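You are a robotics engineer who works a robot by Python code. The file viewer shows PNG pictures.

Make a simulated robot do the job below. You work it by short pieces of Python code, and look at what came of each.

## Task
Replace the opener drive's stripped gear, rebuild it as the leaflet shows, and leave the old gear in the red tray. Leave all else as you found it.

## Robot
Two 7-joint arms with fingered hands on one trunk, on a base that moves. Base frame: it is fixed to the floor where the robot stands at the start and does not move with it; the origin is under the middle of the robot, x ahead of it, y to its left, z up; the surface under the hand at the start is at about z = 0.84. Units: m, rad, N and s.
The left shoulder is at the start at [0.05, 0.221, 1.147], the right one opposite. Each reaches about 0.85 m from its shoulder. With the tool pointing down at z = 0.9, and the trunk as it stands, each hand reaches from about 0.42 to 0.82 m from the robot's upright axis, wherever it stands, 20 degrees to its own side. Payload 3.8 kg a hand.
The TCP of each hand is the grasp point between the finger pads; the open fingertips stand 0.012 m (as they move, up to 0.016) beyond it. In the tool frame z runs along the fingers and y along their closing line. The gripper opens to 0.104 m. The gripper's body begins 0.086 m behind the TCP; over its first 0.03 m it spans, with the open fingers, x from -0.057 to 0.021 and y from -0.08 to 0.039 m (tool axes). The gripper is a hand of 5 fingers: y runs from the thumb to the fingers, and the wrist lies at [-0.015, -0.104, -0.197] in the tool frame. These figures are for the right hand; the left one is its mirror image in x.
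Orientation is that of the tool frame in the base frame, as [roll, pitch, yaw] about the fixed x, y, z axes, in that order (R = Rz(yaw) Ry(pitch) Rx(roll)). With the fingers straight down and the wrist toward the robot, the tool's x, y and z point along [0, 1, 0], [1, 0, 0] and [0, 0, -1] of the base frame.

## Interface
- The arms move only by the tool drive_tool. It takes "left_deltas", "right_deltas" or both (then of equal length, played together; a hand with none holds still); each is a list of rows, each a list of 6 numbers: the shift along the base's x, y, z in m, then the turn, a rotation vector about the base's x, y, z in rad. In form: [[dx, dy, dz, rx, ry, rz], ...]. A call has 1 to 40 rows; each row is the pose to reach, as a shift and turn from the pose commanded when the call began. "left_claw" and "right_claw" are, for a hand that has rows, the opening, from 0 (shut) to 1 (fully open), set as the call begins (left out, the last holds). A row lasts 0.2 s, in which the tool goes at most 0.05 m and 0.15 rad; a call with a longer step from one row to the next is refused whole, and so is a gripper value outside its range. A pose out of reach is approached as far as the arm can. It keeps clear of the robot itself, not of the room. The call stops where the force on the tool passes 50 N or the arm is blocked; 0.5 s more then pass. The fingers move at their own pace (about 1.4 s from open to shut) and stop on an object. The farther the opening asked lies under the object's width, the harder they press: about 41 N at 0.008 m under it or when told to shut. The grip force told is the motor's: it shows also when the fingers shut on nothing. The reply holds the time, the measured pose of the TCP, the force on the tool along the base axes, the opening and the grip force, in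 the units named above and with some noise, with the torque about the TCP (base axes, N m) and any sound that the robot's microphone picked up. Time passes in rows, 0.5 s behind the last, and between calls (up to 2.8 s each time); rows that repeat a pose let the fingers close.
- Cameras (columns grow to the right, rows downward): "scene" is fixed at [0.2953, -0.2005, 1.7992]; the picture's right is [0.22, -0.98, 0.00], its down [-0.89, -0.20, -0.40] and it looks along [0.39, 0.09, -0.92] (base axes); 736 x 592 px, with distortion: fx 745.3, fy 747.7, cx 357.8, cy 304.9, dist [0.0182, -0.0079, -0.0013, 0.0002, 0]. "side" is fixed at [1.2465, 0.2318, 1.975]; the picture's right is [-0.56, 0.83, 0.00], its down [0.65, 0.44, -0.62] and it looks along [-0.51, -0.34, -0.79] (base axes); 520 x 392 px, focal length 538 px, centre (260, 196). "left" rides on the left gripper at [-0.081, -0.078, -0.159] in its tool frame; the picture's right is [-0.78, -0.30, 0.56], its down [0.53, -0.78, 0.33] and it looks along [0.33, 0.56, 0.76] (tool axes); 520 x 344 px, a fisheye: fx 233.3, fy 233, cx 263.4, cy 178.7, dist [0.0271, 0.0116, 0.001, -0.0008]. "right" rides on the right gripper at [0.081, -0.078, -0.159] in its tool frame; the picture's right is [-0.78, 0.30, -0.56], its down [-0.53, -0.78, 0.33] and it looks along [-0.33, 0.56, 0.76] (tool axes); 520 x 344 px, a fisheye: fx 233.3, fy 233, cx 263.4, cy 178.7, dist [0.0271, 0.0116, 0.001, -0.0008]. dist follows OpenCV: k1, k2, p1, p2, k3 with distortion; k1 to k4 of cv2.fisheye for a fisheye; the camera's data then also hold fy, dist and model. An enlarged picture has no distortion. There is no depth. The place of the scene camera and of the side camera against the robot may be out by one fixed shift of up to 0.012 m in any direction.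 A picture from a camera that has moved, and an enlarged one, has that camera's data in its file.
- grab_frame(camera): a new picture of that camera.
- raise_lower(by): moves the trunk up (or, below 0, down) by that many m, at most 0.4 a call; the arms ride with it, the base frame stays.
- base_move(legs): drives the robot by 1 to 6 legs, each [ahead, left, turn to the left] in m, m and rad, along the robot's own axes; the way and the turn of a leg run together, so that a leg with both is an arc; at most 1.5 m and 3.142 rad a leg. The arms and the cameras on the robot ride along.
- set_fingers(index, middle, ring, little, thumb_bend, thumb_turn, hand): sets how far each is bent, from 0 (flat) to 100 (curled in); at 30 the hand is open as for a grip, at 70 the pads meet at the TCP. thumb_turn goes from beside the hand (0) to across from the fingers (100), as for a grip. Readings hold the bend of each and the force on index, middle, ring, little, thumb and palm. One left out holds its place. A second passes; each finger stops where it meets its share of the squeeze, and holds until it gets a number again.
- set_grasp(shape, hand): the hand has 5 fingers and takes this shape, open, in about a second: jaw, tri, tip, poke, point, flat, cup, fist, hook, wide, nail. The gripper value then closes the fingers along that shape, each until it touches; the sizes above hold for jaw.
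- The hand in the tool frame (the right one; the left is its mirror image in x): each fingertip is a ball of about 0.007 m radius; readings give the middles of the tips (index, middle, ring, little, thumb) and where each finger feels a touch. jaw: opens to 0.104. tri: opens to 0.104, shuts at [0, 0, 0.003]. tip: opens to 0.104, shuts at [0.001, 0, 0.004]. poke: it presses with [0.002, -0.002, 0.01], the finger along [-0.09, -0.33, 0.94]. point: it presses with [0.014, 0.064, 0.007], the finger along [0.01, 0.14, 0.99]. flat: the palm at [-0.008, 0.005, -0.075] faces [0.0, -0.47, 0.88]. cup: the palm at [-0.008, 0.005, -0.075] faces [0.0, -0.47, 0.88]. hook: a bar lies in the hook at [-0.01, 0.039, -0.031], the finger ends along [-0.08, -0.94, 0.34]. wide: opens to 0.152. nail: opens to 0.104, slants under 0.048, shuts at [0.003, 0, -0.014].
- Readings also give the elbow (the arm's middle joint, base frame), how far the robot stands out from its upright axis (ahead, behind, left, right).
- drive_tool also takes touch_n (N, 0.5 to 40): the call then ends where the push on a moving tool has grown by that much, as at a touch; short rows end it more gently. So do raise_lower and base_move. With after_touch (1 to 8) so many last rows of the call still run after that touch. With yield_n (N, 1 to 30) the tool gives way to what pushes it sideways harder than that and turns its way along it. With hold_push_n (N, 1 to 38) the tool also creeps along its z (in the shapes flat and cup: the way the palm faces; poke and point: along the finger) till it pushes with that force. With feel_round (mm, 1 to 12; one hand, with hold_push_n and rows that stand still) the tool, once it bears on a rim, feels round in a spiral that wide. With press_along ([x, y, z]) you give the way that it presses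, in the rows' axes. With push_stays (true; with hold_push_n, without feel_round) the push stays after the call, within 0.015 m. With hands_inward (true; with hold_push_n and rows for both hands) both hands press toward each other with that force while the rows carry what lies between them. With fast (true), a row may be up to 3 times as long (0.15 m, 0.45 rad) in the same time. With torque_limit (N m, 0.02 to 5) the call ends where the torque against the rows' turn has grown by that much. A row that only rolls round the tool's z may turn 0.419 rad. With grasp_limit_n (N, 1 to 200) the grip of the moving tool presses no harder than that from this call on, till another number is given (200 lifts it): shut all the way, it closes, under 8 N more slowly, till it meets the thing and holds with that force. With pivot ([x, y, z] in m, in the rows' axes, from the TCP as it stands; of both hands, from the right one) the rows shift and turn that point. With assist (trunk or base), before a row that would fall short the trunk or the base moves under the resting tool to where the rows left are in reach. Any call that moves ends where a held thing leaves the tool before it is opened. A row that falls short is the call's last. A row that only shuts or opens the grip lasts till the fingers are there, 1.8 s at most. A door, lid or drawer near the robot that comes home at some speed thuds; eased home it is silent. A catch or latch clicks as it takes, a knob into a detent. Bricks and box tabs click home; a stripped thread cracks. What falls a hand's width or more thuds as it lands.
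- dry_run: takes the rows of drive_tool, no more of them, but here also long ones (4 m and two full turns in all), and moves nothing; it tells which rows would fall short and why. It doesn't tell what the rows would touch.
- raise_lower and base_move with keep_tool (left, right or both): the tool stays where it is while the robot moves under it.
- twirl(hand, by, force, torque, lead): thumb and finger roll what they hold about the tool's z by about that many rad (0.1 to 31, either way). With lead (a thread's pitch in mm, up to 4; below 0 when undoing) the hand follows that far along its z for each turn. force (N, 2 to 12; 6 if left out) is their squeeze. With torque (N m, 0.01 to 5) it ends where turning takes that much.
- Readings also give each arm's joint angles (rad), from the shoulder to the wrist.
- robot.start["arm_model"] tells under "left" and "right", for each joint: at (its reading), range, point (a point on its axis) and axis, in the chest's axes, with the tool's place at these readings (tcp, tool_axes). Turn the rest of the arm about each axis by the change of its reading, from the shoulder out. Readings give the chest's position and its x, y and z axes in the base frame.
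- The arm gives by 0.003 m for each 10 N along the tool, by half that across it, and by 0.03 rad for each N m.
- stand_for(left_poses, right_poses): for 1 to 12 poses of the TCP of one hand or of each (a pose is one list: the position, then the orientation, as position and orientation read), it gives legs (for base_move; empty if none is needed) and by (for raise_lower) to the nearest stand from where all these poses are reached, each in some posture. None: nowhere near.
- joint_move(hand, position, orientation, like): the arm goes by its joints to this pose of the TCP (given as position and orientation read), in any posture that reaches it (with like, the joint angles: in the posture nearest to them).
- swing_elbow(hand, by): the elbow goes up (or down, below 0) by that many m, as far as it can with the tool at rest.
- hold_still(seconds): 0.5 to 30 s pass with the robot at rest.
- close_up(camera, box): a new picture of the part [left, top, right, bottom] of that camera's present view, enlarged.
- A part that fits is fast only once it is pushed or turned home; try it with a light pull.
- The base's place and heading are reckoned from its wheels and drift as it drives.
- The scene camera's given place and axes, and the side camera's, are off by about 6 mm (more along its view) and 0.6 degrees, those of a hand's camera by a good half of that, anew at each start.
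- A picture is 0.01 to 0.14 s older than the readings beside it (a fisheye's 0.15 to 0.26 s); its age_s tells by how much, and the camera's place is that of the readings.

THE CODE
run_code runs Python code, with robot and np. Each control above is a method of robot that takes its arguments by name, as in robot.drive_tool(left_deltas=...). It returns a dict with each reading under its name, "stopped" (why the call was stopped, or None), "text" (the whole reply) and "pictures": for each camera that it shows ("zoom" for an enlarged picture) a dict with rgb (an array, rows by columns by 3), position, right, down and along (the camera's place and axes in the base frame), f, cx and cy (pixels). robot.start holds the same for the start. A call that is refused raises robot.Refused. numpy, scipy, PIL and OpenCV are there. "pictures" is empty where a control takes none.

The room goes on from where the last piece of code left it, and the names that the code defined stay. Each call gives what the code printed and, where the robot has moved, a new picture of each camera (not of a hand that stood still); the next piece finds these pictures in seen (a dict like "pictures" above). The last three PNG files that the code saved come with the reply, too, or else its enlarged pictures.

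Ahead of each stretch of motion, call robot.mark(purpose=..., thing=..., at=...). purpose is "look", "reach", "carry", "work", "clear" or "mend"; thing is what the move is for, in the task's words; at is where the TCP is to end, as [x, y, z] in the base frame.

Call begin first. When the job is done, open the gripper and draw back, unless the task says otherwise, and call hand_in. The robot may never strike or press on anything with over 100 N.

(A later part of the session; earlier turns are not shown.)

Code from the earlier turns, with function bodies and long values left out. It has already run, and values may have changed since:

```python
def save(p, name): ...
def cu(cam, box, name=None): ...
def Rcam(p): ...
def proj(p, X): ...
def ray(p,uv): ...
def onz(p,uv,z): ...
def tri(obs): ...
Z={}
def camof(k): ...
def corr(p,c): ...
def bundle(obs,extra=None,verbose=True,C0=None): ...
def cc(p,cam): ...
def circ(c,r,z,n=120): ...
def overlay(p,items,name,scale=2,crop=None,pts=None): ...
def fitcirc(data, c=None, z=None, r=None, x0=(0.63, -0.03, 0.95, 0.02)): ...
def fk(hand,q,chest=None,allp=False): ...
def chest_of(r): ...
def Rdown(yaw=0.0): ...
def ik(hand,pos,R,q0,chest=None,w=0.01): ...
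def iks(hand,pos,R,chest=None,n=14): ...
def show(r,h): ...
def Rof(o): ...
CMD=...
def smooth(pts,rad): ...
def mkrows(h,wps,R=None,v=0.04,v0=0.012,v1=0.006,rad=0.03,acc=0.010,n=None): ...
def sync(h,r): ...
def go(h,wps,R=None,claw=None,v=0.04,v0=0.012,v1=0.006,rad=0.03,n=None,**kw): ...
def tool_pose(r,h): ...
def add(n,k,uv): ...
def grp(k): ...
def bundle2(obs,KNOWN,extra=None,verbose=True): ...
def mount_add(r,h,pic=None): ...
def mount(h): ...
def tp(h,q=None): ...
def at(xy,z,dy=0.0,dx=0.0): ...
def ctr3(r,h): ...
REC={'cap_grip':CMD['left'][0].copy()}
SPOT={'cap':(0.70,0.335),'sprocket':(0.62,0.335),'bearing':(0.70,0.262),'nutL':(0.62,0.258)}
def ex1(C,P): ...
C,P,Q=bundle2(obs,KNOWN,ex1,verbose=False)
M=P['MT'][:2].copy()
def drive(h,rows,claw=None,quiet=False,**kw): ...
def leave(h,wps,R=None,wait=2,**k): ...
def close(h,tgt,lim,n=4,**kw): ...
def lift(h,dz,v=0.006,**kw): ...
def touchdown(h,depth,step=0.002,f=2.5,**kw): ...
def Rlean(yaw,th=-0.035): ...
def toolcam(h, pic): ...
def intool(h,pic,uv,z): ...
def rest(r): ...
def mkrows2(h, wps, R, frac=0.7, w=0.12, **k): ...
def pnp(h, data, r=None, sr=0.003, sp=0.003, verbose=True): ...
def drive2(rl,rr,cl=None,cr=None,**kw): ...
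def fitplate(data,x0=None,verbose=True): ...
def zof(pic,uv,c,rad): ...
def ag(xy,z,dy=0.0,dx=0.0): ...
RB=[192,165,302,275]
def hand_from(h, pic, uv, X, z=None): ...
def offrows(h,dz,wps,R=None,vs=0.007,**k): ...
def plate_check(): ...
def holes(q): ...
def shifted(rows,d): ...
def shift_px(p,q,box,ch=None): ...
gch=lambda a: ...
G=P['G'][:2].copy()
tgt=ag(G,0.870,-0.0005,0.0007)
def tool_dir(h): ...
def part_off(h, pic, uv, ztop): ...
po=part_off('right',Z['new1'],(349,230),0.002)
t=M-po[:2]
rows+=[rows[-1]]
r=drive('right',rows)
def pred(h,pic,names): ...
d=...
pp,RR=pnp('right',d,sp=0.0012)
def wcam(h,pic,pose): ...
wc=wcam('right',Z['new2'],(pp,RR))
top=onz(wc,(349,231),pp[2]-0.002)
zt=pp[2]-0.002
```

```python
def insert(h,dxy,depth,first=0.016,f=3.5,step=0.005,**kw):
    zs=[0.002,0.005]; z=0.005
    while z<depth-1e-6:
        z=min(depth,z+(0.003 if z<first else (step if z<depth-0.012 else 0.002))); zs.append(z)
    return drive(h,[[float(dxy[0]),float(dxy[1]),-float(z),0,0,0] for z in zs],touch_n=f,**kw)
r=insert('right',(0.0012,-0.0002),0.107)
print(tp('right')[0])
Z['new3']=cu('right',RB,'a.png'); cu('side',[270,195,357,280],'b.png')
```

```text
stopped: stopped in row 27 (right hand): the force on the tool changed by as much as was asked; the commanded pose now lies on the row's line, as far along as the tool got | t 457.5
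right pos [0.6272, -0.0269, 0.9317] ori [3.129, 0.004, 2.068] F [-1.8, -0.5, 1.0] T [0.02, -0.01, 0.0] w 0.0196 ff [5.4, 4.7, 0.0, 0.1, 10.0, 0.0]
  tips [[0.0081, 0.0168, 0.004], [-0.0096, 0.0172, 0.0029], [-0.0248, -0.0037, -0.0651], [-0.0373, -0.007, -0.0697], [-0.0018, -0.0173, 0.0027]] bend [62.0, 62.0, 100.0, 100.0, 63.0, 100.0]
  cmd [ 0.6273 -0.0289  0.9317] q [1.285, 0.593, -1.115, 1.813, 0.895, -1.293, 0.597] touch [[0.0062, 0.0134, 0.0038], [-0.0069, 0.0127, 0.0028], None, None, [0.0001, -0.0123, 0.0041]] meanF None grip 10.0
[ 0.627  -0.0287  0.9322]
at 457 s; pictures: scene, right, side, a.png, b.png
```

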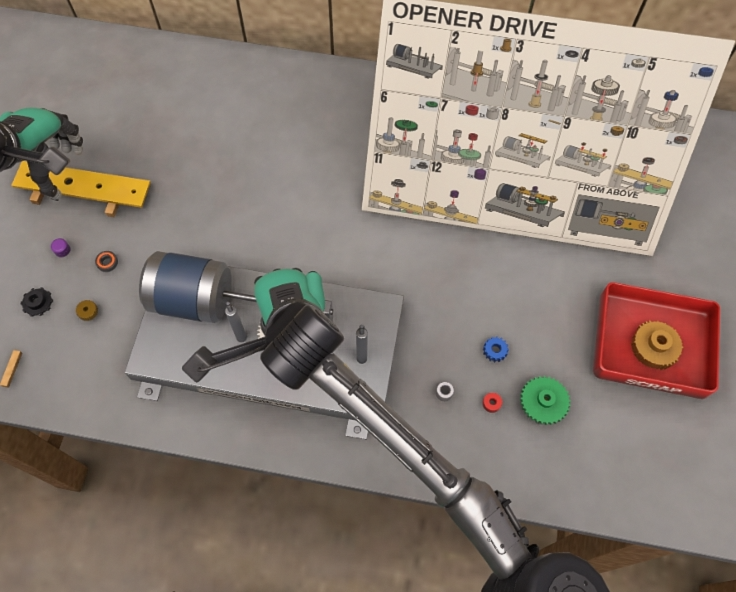

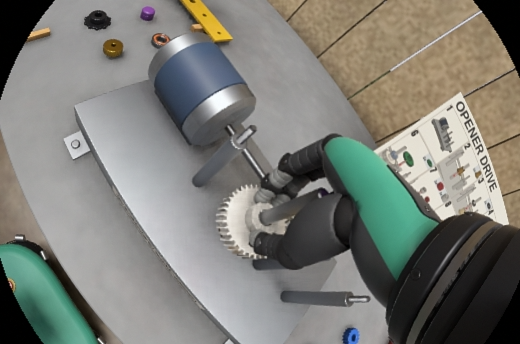

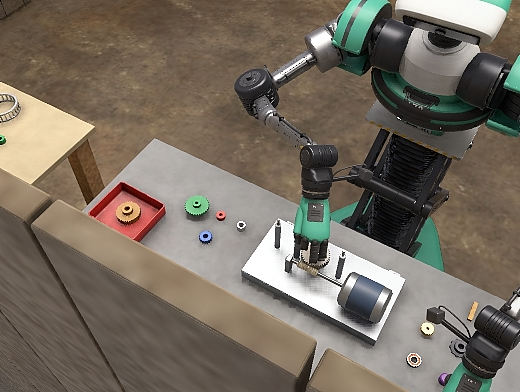

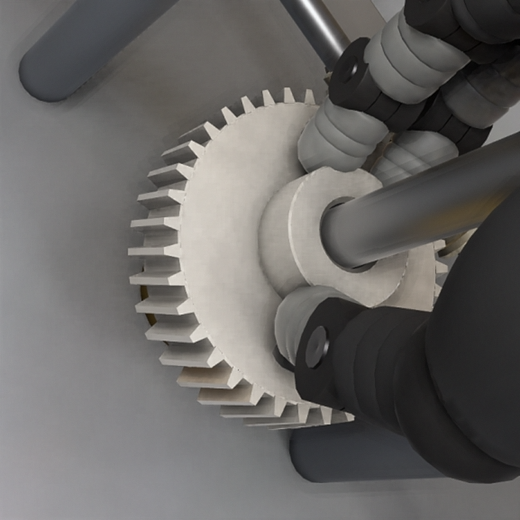

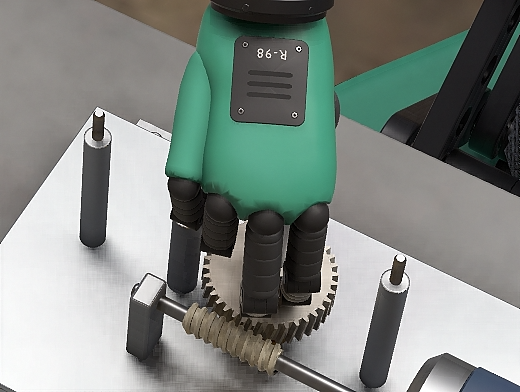

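```python
Z['sc25']=cu('scene',[425,325,585,453],'a.png')
```

```text
at 457 s; pictures: a.png
```

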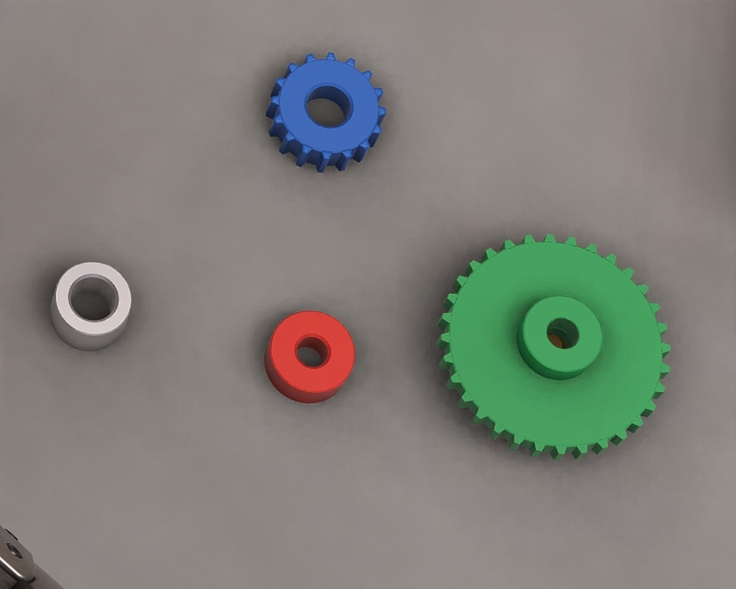

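```python
a=cc(Z['sc25'],'scene'); TZ=0.8395
LOC=dict(blue=onz(a,(329,104),TZ+0.012),silver=onz(a,(93.5,298),TZ+0.015),red=onz(a,(313,351),TZ+0.0115),green=onz(a,(563,333),TZ+0.015+0.014))
print(LOC)
s=LOC['blue'][:2]+[0.0005,0]
robot.mark(purpose='reach',thing='blue pinion (step 5)',at=list(ag(s,0.8525)))
p=CMD['right'][0].copy()
rr=leave('right',[p*[1,1,0]+[0,0,1.03],ag((0.665,-0.20),1.02),ag(s,0.95,-0.0007),ag(s,0.858,-0.0007)],rad=[0.016,0.05,0.05],v0=0.008,v1=0.002)
r=drive('right',rr,claw=0.042)
print(tp('right')[0])
Z['blu3']=cu('right',RB,'a.png'); Z['sc26']=cu('scene',[240,280,362,378],'b.png'); Z['sd12']=cu('side',[275,215,362,280],'c.png')
```

```text
{'blue': array([ 0.6942, -0.2986,  0.8515]), 'silver': array([ 0.6198, -0.2426,  0.8545]), 'red': array([ 0.6197, -0.3058,  0.851 ]), 'green': array([ 0.6349, -0.3706,  0.8685])}
stopped: None | t 462.3
right pos [0.6922, -0.2984, 0.8583] ori [3.129, 0.004, 2.07] F [-0.3, -0.6, 0.7] T [0.02, -0.02, -0.02] w 0.0418 ff [0.0, 0.1, 0.0, 0.1, 0.1, 0.0]
  tips [[0.0088, 0.028, 0.0035], [-0.0094, 0.0285, 0.0034], [-0.0249, -0.0071, -0.0547], [-0.0364, -0.0078, -0.0622], [-0.0004, -0.0299, 0.0033]] bend [54.0, 54.0, 95.0, 96.0, 54.0, 100.0]
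  cmd [ 0.6941 -0.2989  0.858 ] q [1.051, 0.965, -0.888, 1.452, 1.307, -0.981, -0.182] touch None meanF None grip 0.1
[ 0.6925 -0.2988  0.8568]
at 462 s; pictures: scene, right, side, a.png, b.png, c.png
```

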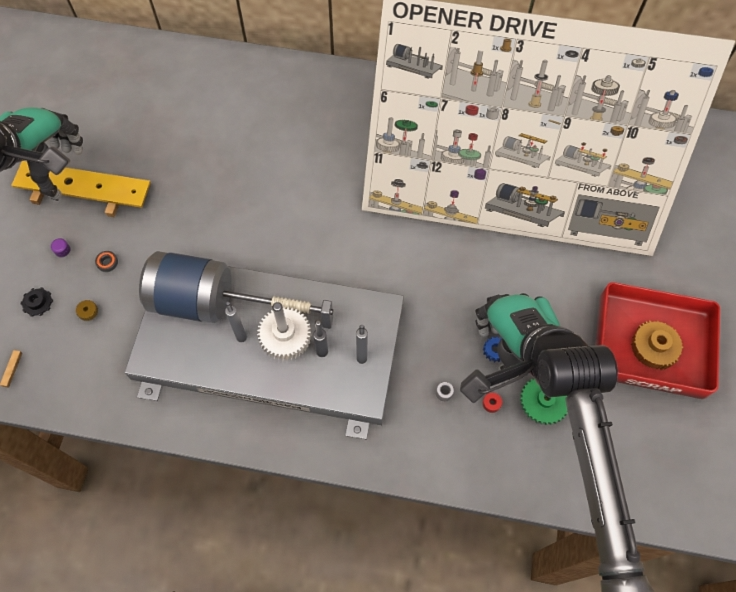

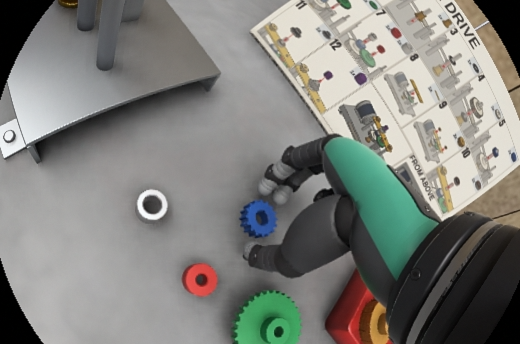

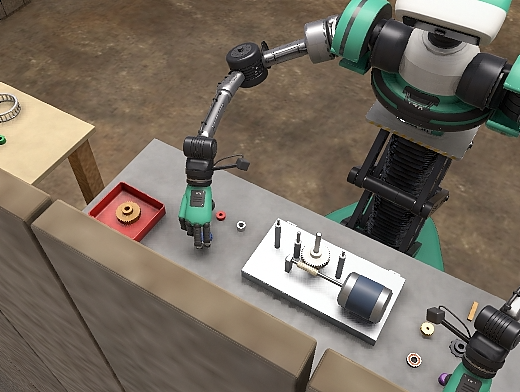

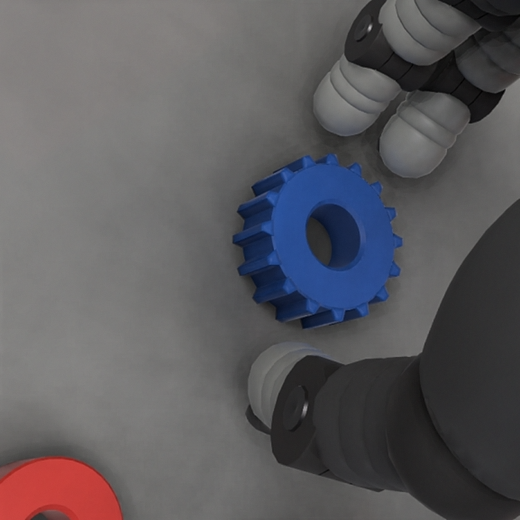

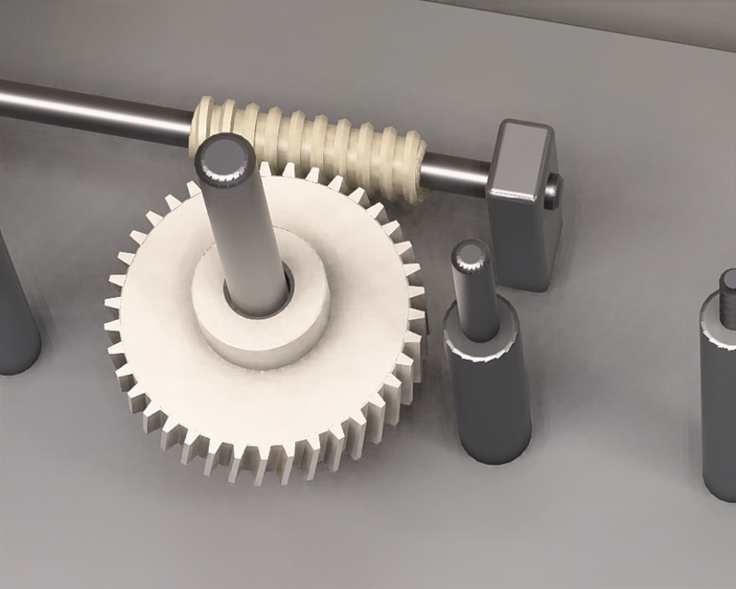

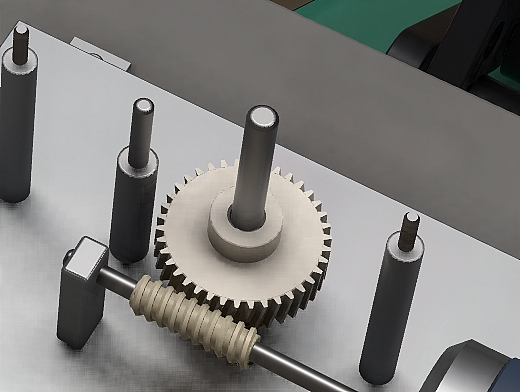

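```python
def pick(h,pic,uv,ztop_world,zgrip,lim,zhand=None,want=(0.0,0.001),gain=0.8):
    zh=CMD[h][0][2] if zhand is None else zhand
    po=part_off(h,pic,uv,zh-ztop_world); w=CMD[h][1]@np.array([want[0],want[1],0])
    d=gain*(po[:2]-w[:2]); dz=zgrip-zh
    print('offset',po,'move',d,dz)
    rows=[[float(d[0]),float(d[1]),float(dz*f),0,0,0] for f in (0.6,1.0)]
    r=drive(h,rows,quiet=True)
    CMD[h][0][2]=zgrip
    r=drive(h,[[0]*6]*3,claw=0.0,grasp_limit_n=lim); print(tp(h)[0],ctr3(r,h)); return r
r=pick('right',Z['blu3'],(335,235),0.852,0.8528,9,zhand=0.8578)
Z['blu4']=cu('right',RB,'a.png')
```

```text
offset [ 0.0008  0.0011 -0.0058] move [-0.      0.0005] -0.0050000000000000044
stopped: None | t 465.0
right pos [0.6929, -0.2978, 0.8531] ori [3.127, 0.005, 2.069] F [-0.1, -0.4, 1.0] T [0.01, 0.0, -0.02] w 0.0196 ff [3.5, 3.7, 0.1, 0.1, 6.6, 0.0]
  tips [[0.0085, 0.0175, 0.0036], [-0.0094, 0.0187, 0.004], [-0.0248, -0.0073, -0.0611], [-0.0358, -0.0074, -0.0657], [0.0003, -0.019, 0.0029]] bend [62.0, 61.0, 99.0, 100.0, 63.0, 100.0]
  cmd [ 0.6941 -0.2984  0.8528] q [1.045, 0.96, -0.89, 1.445, 1.304, -0.972, -0.185] touch [[0.0065, 0.0119, 0.004], [-0.0062, 0.0133, 0.0039], None, None, [0.0003, -0.0143, 0.0042]] meanF [-0.05, 0.17, 0.31] grip 7.1
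[ 0.6928 -0.2983  0.854 ] (array([-0.0016,  0.0006]), 0.0197, array([ 0.6943, -0.2989,  0.8496]))
at 465 s; pictures: scene, right, side, a.png
```

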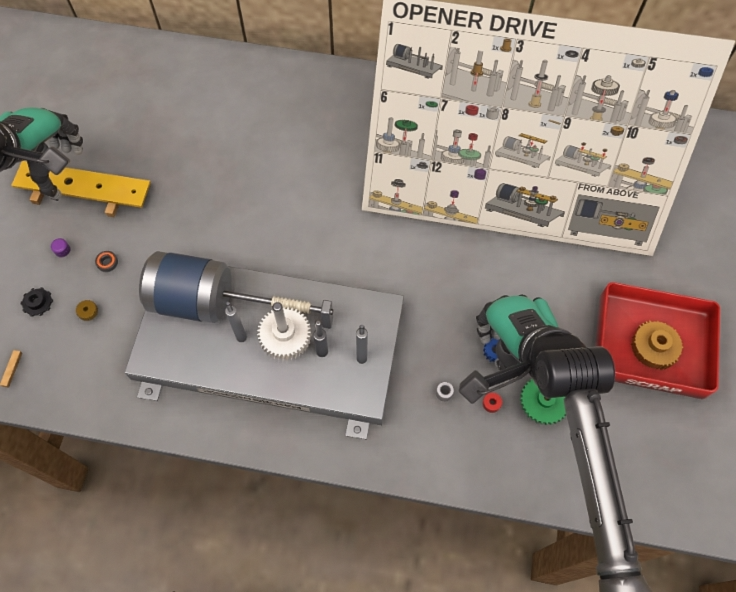

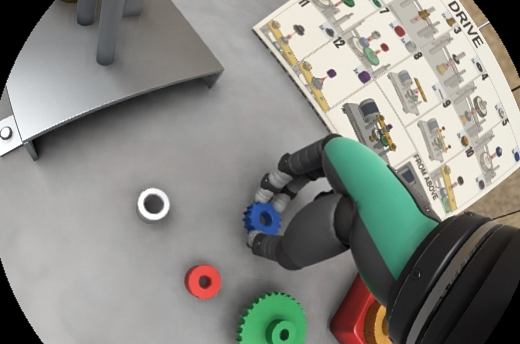

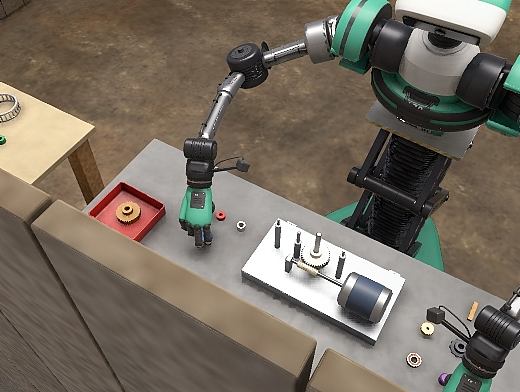

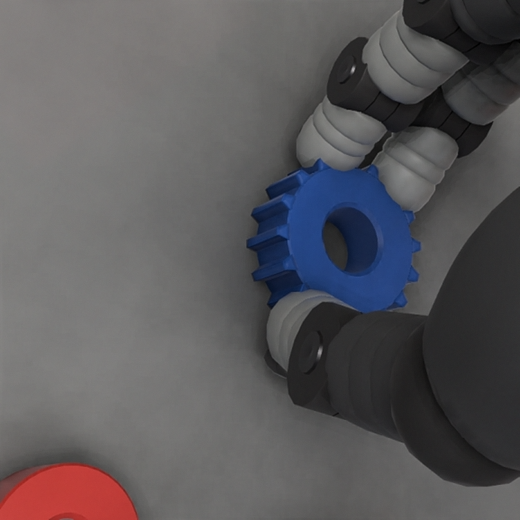

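```python
def bring(h,xy,po,zh,via,**k):
    t=np.asarray(xy)-po[:2]
    rows=offrows(h,0.012,[CMD[h][0]*[1,1,0]+[0,0,0.97]]+via+[at(t,zh+0.008),at(t,zh)],vs=0.008,rad=[0.06]+[0.05]*len(via)+[0.012],v1=0.002,**k)
    r=drive(h,rows+[rows[-1]]); print(tp(h)[0]); return r
po=part_off('right',Z['blu4'],(353,238),0.001); print(po)
CMD['right'][0][:2]=(CMD['right'][0][:2]+np.array([0.6929,-0.298]))/2
robot.mark(purpose='carry',thing='blue pinion onto the main shaft (step 5)',at=list(at(M-po[:2],0.945)))
r=bring('right',M,po,1.032,[(0.655,-0.14,1.04)])
Z['blu5']=cu('right',RB,'a.png'); Z['blu5b']=cu('right',[225,215,312,302],'b.png')
pred('right',Z['blu5'],['NL','ID','MT']); pred('right',Z['blu5b'],['NR','ID','MT'])
```

```text
[ 0.0005 -0.0006 -0.001 ]
stopped: None | t 468.8
right pos [0.6254, -0.026, 1.0322] ori [3.129, 0.005, 2.07] F [1.1, -0.5, -0.1] T [0.01, 0.0, 0.03] w 0.0199 ff [4.4, 5.0, 0.0, 0.1, 9.1, 0.1]
  tips [[0.0085, 0.0175, 0.0036], [-0.0091, 0.0189, 0.0041], [-0.024, -0.0061, -0.0662], [-0.0373, -0.0049, -0.0704], [0.0003, -0.019, 0.0029]] bend [62.0, 62.0, 100.0, 100.0, 62.0, 100.0]
  cmd [ 0.6271 -0.0272  1.032 ] q [1.456, 0.543, -1.025, 1.782, 1.04, -1.466, 0.578] touch [[0.0067, 0.0118, 0.0037], [-0.0058, 0.0129, 0.0039], None, None, [-0.0007, -0.014, 0.0035]] meanF None grip 8.8
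[ 0.6262 -0.0265  1.0317]
{'NL': [62.9, 65.5], 'ID': [316.0, 454.2], 'MT': [262.0, 272.4]}
{'NR': [387.2, 487.8], 'ID': [201.3, 275.3], 'MT': [137.4, 59.9]}
at 469 s; pictures: scene, right, side, a.png, b.png
```

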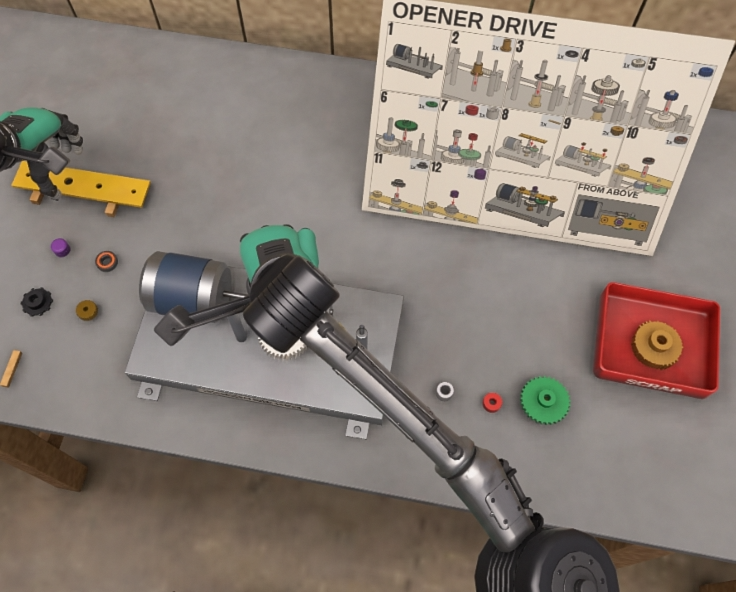

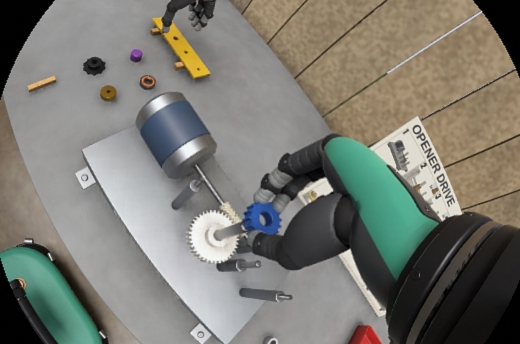

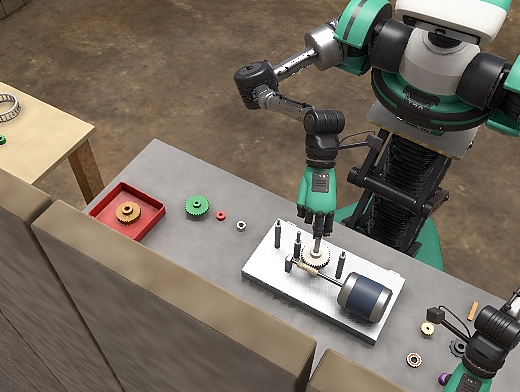

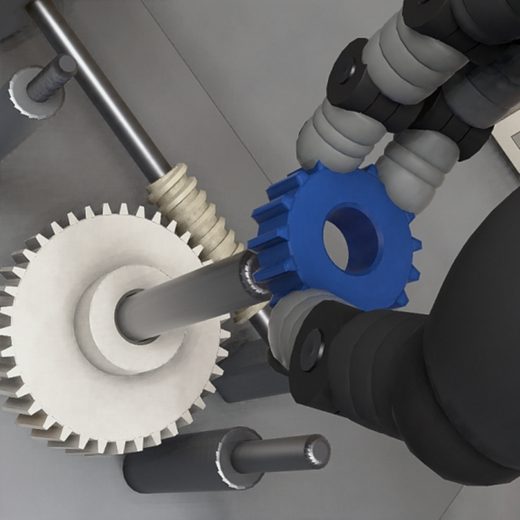

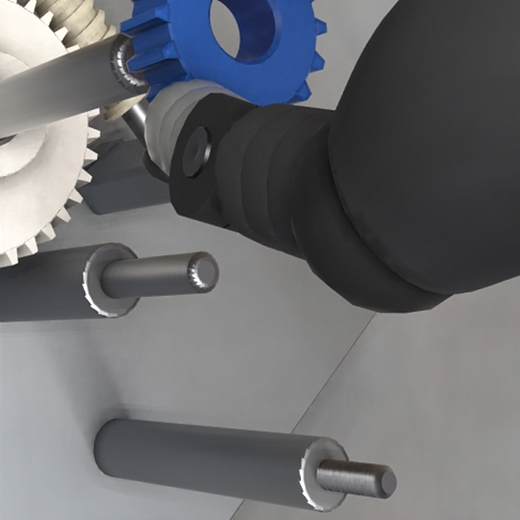

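```python
def aim(h,data,pic,uv,ztop,target):
    pp,RR=pnp(h,data,sp=0.0012)
    top=onz(wcam(h,pic,(pp,RR)),uv,pp[2]-ztop); d=np.asarray(target)[:2]-top[:2]
    print('part',top,'correction',d); return d,pp
d,pp=aim('right',[(Z['blu5'],P['NL'],(67,63)),(Z['blu5'],P['ID'],(319,451)),(Z['blu5b'],P['ID'],(205,271)),(Z['blu5b'],P['NR'],(388,482))],Z['blu5'],(353,238),0.001,M)
def insert(h,dxy,gap,depth,f=3.5,step=0.005,**kw):
    # gap: free way down to the shaft's top; depth: whole way, a little past the seat
    zs=[]; z=0
    while z<depth-1e-6:
        st=0.005 if z<gap-0.006 else (0.003 if z<gap+0.005 else (step if z<depth-0.012 else 0.002))
        z=min(depth,z+st); zs.append(z)
    return drive(h,[[float(dxy[0]),float(dxy[1]),-float(z),0,0,0] for z in zs],touch_n=f,**kw)
if np.linalg.norm(d)<0.003:
    r=insert('right',d*0.85,0.021,0.092)
    print(tp('right')[0])
    Z['blu6']=cu('right',RB,'a.png')
```

```text
pnp pos [ 0.6258 -0.0272  1.0323] d [-0.0013  0.      0.0003 -0.0014  0.0005  0.0002] res [ 0.1  0.3 -0.6 -0.6 -0.7 -0.1  1.   0.4]
part [ 0.6264 -0.0278  1.0313] correction [ 0.0013 -0.    ]
stopped: stopped in row 8 (right hand): the force on the tool changed by as much as was asked; the commanded pose now lies on the row's line, as far along as the tool got | t 470.8
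right pos [0.6274, -0.0269, 1.0089] ori [3.13, 0.005, 2.07] F [0.4, -0.2, -0.1] T [-0.01, -0.01, -0.03] w 0.021 ff [4.6, 4.9, 0.1, 0.0, 9.2, 0.1]
  tips [[0.0092, 0.0164, 0.0033], [-0.0091, 0.0189, 0.0041], [-0.024, -0.0061, -0.0662], [-0.0373, -0.0049, -0.0704], [0.0003, -0.019, 0.0029]] bend [63.0, 62.0, 100.0, 100.0, 62.0, 100.0]
  cmd [ 0.6282 -0.0273  1.0089] q [1.414, 0.552, -1.04, 1.787, 1.007, -1.429, 0.576] touch [[0.0072, 0.0121, 0.0042], [-0.0062, 0.0138, 0.0039], None, None, [-0.0007, -0.0143, 0.0027]] meanF None grip 9.2
[ 0.6295 -0.0262  1.0098]
at 471 s; pictures: scene, right, side, a.png
```

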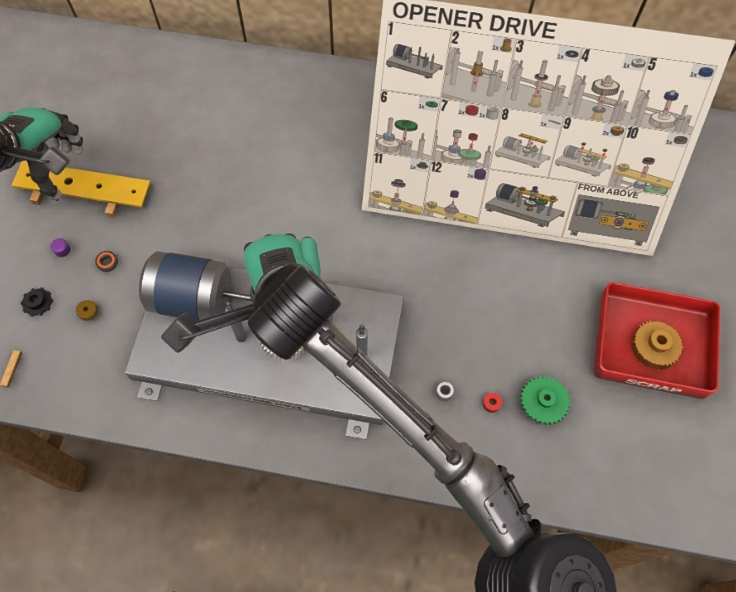

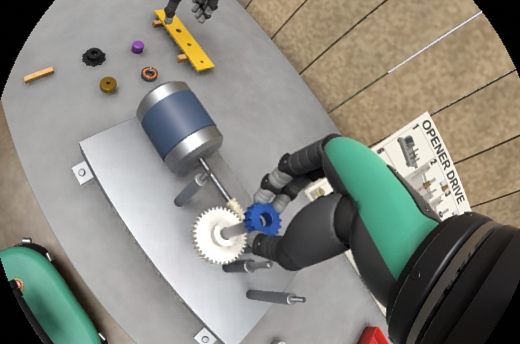

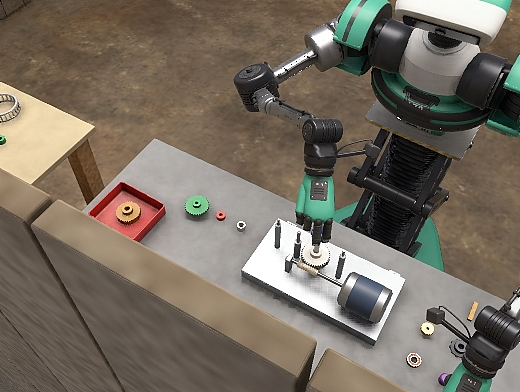

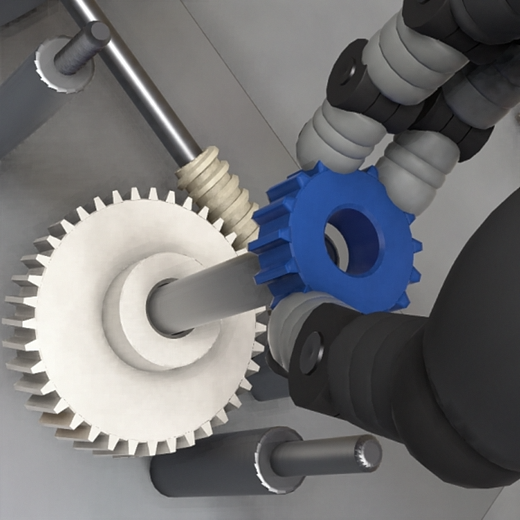

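```python
Z['blu7']=cu('right',[243,195,287,239],'a.png')
pp,RR=pnp('right',[(Z['blu6'],P['NL'],(101,32)),(Z['blu6'],P['ID'],(372,453))],sp=0.0012,sr=0.0015)
wc=wcam('right',Z['blu6'],(pp,RR)); top=onz(wc,(354,241),pp[2]-0.001); print(top, M)
wc7=wcam('right',Z['blu7'],(pp,RR)); zt=pp[2]-0.001
overlay(wc7,[circ(top,0.0066,zt),circ(top,0.0066,zt-0.012),circ(M,0.006,0.995),circ(M,0.0045,0.9965)],'b.png')
```

```text
pnp pos [ 0.6279 -0.0266  1.009 ] d [-0.0003  0.0007  0.0001  0.0002  0.     -0.0002] res [ 0.1 -0.2 -0.2  0.2]
[ 0.6282 -0.0277  1.008 ] [ 0.6276 -0.0278]
at 471 s; pictures: a.png, b.png
```

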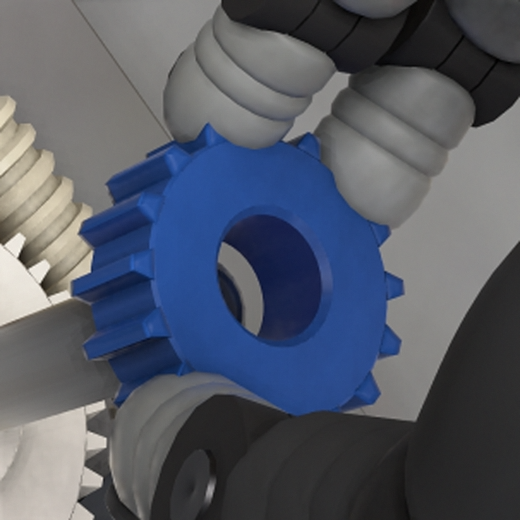

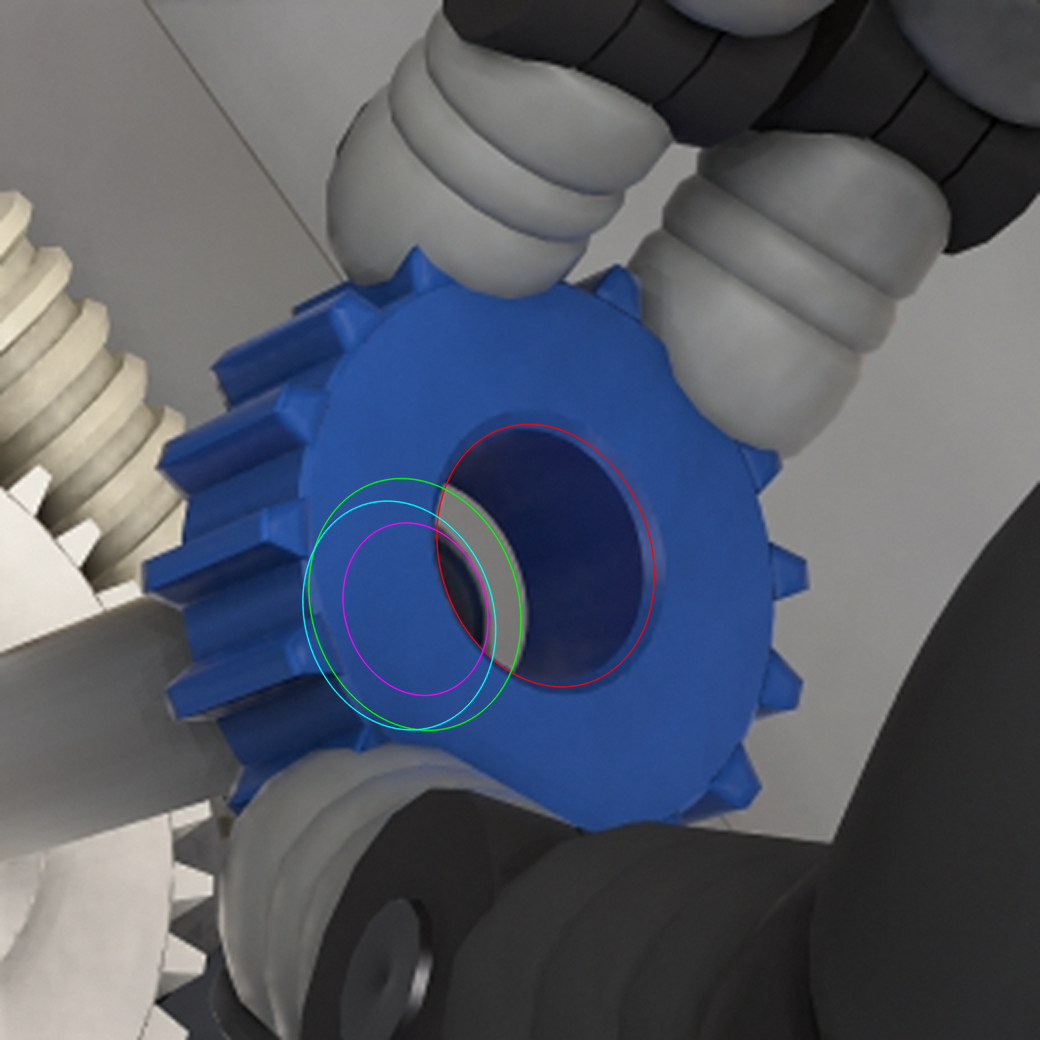

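```python
rows=[[-0.0014,0.0,0.0003,0,0,0]]+[[-0.0014,0.0,-z,0,0,0] for z in [0.002,0.004,0.007,0.011,0.016,0.021,0.026,0.031,0.036,0.041,0.046,0.051,0.056,0.059,0.061,0.063,0.065,0.067,0.069]]
r=drive('right',rows,touch_n=4)
print(tp('right')[0])
Z['blu8']=cu('right',RB,'a.png')
```

```text
stopped: stopped in row 20 (right hand): the force on the tool changed by as much as was asked; the commanded pose now lies on the row's line, as far along as the tool got | t 475.5
right pos [0.6275, -0.027, 0.943] ori [3.127, 0.005, 2.07] F [-0.2, 0.6, 1.8] T [0.02, 0.0, 0.06] w 0.021 ff [4.9, 5.1, 0.0, 0.0, 9.4, 0.1]
  tips [[0.0092, 0.0164, 0.0033], [-0.0094, 0.017, 0.003], [-0.024, -0.0061, -0.0662], [-0.0373, -0.0049, -0.0704], [0.0003, -0.019, 0.0029]] bend [63.0, 62.0, 100.0, 100.0, 62.0, 100.0]
  cmd [ 0.6268 -0.0273  0.943 ] q [1.292, 0.581, -1.091, 1.812, 0.904, -1.321, 0.588] touch [[0.0074, 0.0121, 0.0038], [-0.0056, 0.0146, 0.0032], None, None, [-0.0012, -0.014, 0.0035]] meanF None grip 9.0
[ 0.6284 -0.0283  0.9452]
at 476 s; pictures: scene, right, side, a.png
```

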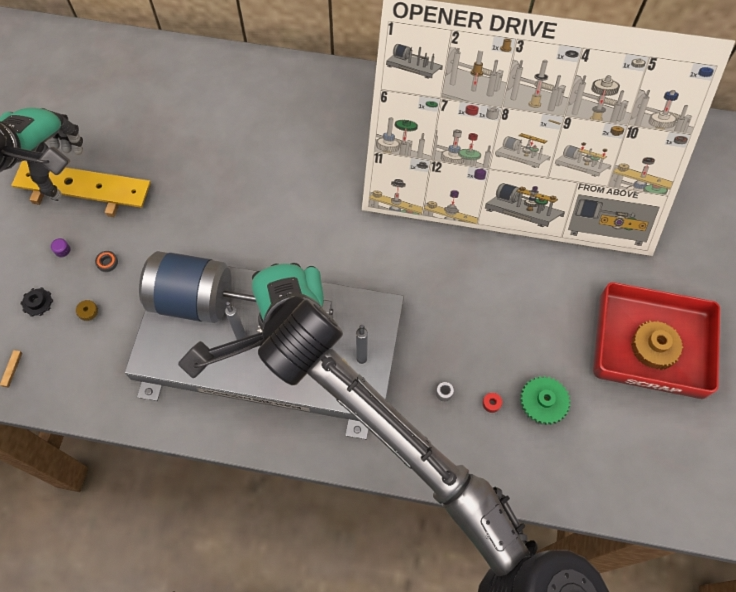

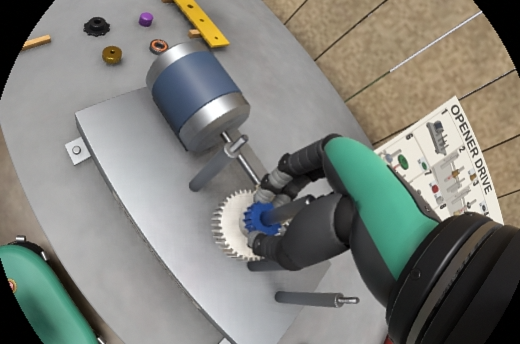

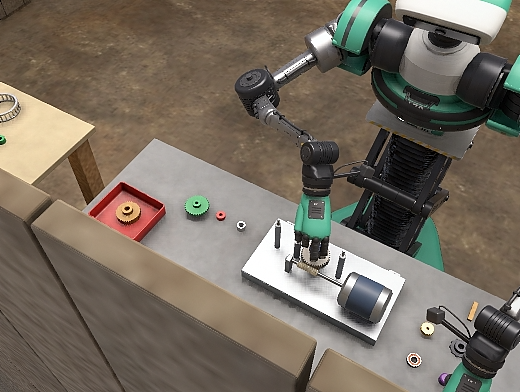

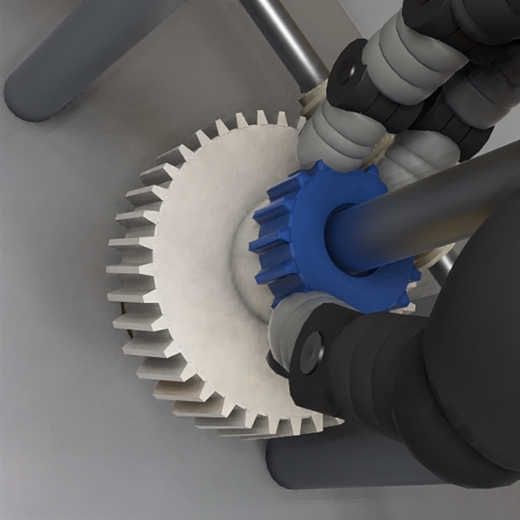

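```python
CMD['right'][0][2]=0.944
s=LOC['green'][:2]+[0.0008,0.0005]
robot.mark(purpose='reach',thing='green gear (step 6)',at=list(ag(s,0.861)))
p=CMD['right'][0].copy()
rr=leave('right',[p*[1,1,0]+[0,0,1.03],ag((0.632,-0.24),1.02),ag(s,0.95),ag(s,0.866)],rad=[0.016,0.06,0.05],v0=0.008,v1=0.002)
r=drive('right',rr,claw=0.074)
print(tp('right')[0])
Z['grn11']=cu('right',RB,'a.png'); Z['sc27']=cu('scene',[240,280,362,378],'b.png')
```

```text
stopped: None | t 480.8
right pos [0.636, -0.3691, 0.8659] ori [3.13, 0.003, 2.07] F [0.2, -0.2, 0.0] T [0.01, 0.01, -0.02] w 0.0766 ff [0.0, 0.0, 0.0, 0.0, 0.0, 0.0]
  tips [[0.0092, 0.0441, 0.0039], [-0.0089, 0.0426, 0.0039], [-0.0249, -0.0072, -0.0562], [-0.0359, -0.0083, -0.0616], [-0.0003, -0.0452, 0.0032]] bend [41.0, 42.0, 95.0, 96.0, 40.0, 99.0]
  cmd [ 0.6357 -0.3701  0.866 ] q [0.895, 1.234, -0.805, 1.592, 1.504, -0.916, -0.302] touch None meanF None grip 0.1
[ 0.6362 -0.3688  0.8659]
at 481 s; pictures: scene, right, side, a.png, b.png
```

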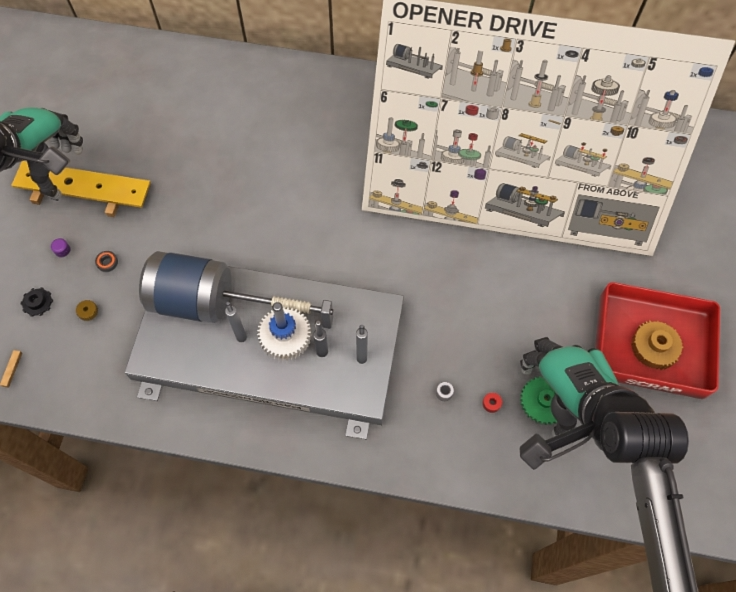

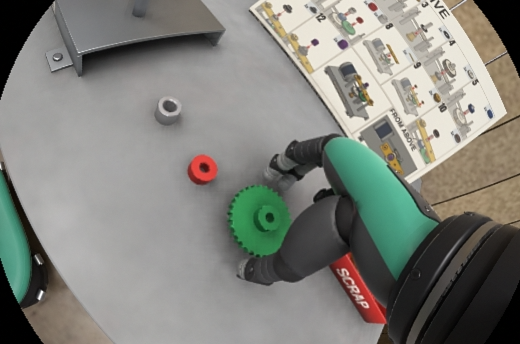

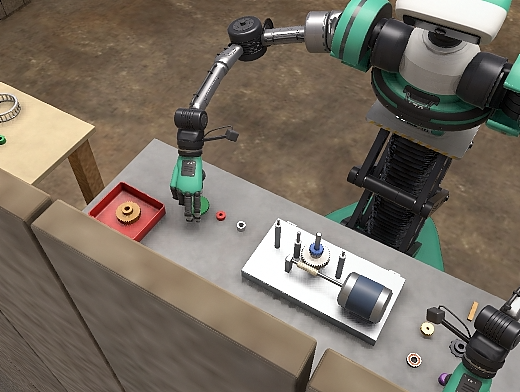

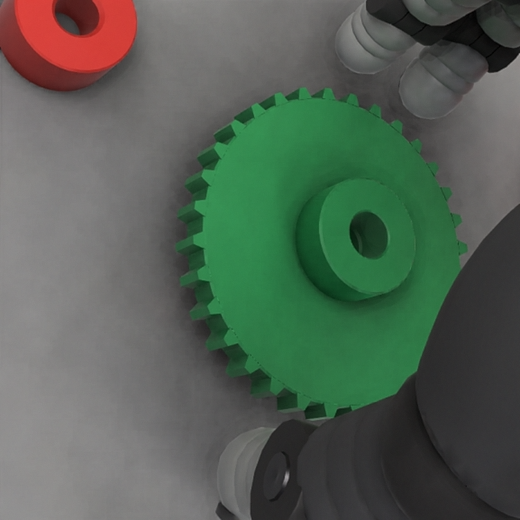

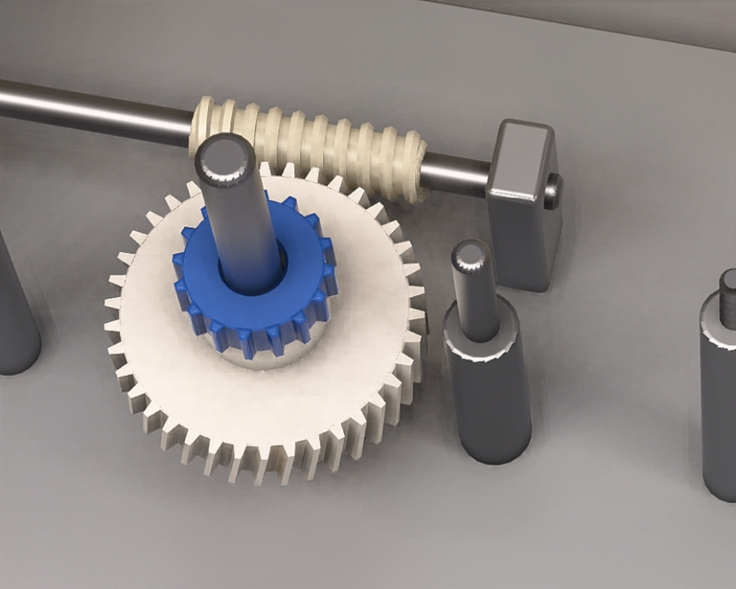

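```python
print(part_off('right',Z['grn10'],(377,228),-0.008), part_off('right',Z['grn9'],(380,229),-0.008))
r=pick('right',Z['grn11'],(369,234),0.8695,0.861,8,zhand=0.866,want=(0,0))
Z['grn12']=cu('right',RB,'a.png'); Z['sd13']=cu('side',[275,215,362,280],'b.png')
overlay(cc(Z['sd13'],'side'),[circ(M,0.0143,0.943),circ(M,0.0165,0.943),circ(M,0.0165,0.931)],'b.png',scale=3,crop=(160,120,340,300))
```

```text
[-0.0003 -0.0002  0.008 ] [ 0.0002 -0.0007  0.008 ]
offset [ 0.0008 -0.0011  0.0035] move [ 0.0007 -0.0009] -0.0050000000000000044
stopped: None | t 483.7
right pos [0.6368, -0.3716, 0.8588] ori [3.129, 0.005, 2.069] F [-0.3, 0.1, 0.3] T [-0.03, 0.0, 0.0] w 0.0513 ff [3.6, 4.2, 0.1, 0.0, 7.9, 0.0]
  tips [[0.0086, 0.0303, 0.0049], [-0.0082, 0.0286, 0.0041], [-0.0239, -0.0066, -0.0618], [-0.036, -0.0073, -0.0657], [-0.0006, -0.0378, 0.0025]] bend [52.0, 53.0, 99.0, 99.0, 48.0, 100.0]
  cmd [ 0.6363 -0.3709  0.861 ] q [0.89, 1.227, -0.806, 1.58, 1.504, -0.908, -0.312] touch [[0.0069, 0.0246, 0.0033], [-0.0076, 0.0243, 0.0037], None, None, [-0.0011, -0.0332, 0.0023]] meanF [0.07, 0.08, 0.22] grip 7.5
[ 0.6394 -0.3715  0.8601] (array([ 0.0036, -0.0037]), 0.0344, array([ 0.6319, -0.3702,  0.8549]))
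at 484 s; pictures: scene, right, side, a.png, b.png
```

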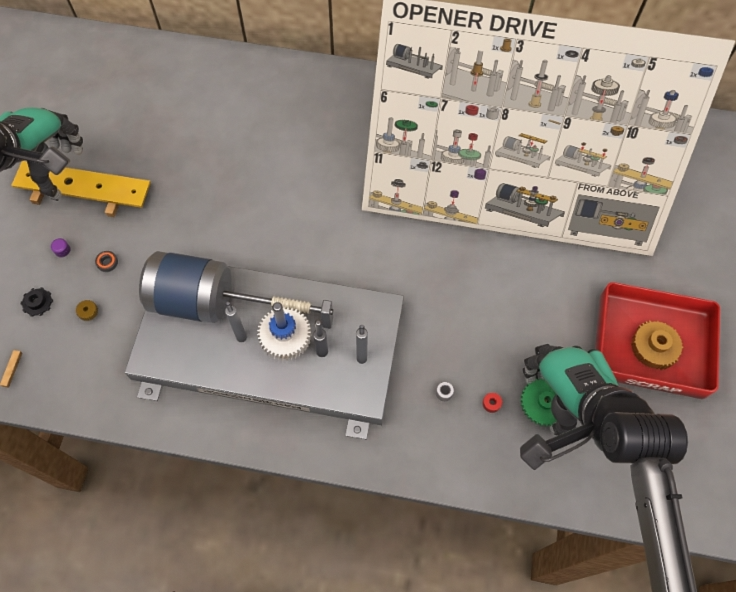

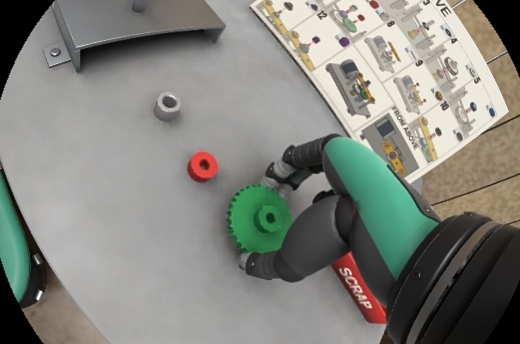

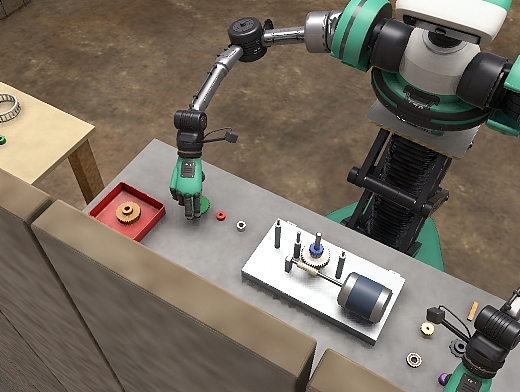

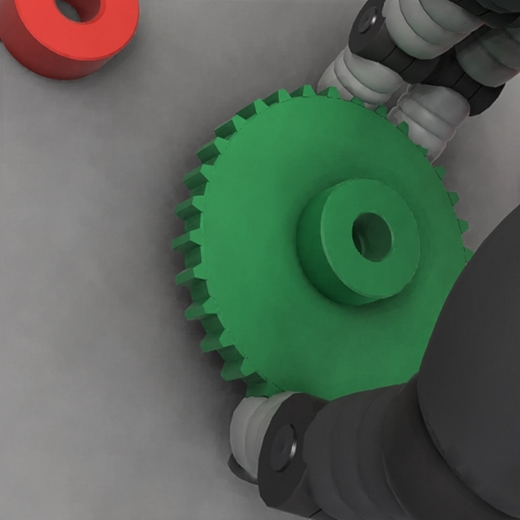

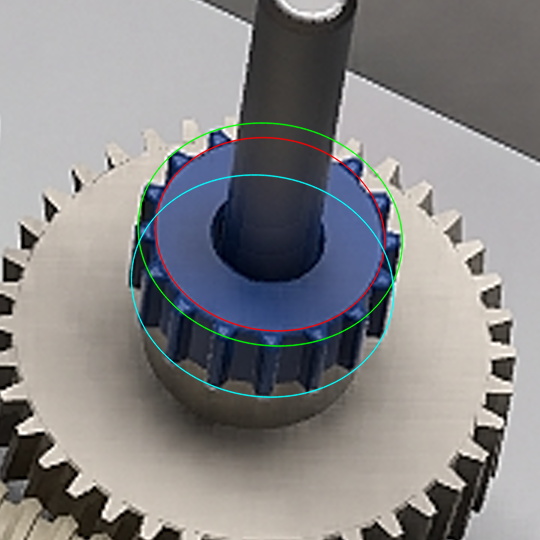

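```python
import inspect
print(LOC); print(SPOT); print({k:v for k,v in REC.items()} if len(str(REC))<2500 else list(REC))
save(Z['grn12'],'a.png')
p=cu('scene',[240,280,362,378],'b.png')
q=robot.grab_frame(camera='scene')['pictures']['scene']; save(q,'c.png')
print([k for k in Z if k.startswith('grn')])
```

```text
{'blue': array([ 0.6942, -0.2986,  0.8515]), 'silver': array([ 0.6198, -0.2426,  0.8545]), 'red': array([ 0.6197, -0.3058,  0.851 ]), 'green': array([ 0.6349, -0.3706,  0.8685])}
{'cap': (0.7, 0.335), 'sprocket': (0.62, 0.335), 'bearing': (0.7, 0.262), 'nutL': (0.62, 0.258), 'silver': (0.62, -0.24), 'red': (0.62, -0.305), 'nutR': (0.63, -0.37), 'blue': (0.695, -0.3), 'green': (0.715, -0.35)}
{'cap_grip': array([ 0.6279, -0.0264,  0.996 ]), 'cap_park': array([0.7007, 0.3345, 0.851 ]), 'spr_grip': array([ 0.6271, -0.0279,  0.9895]), 'spr_park': array([0.62 , 0.335, 0.856]), 'brg_grip': array([ 0.6273, -0.0279,  0.9765]), 'brg_park': array([0.7   , 0.262 , 0.8523]), 'nutL_park': array([0.62  , 0.258 , 0.8545]), 'nutR_park': array([ 0.63  , -0.37  ,  0.8526]), 'plate_grip': array([ 0.6275, -0.0458,  0.967 ]), 'red_grip': array([ 0.6291, -0.0752,  0.9588]), 'red_park': array([ 0.62  , -0.305 ,  0.8535]), 'sil_grip': array([ 0.6268, -0.0273,  0.9558]), 'sil_park': array([ 0.62  , -0.24  ,  0.8527]), 'grn_grip': array([ 0.6294, -0.0748,  0.938 ]), 'grn_park': array([ 0.636 , -0.3699,  0.8615]), 'blu_grip': array([ 0.6275, -0.0285,  0.944 ]), 'blu_park': array([ 0.695 , -0.3   ,  0.8521]), 'old_grip': array([ 0.6274, -0.0282,  0.9335])}
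['grn0', 'grn1', 'grn2', 'grn3', 'grn4', 'grn5', 'grn6', 'grn7', 'grn7b', 'grn8', 'grn9', 'grn10', 'grn11', 'grn12']
at 484 s; pictures: a.png, b.png, c.png
```

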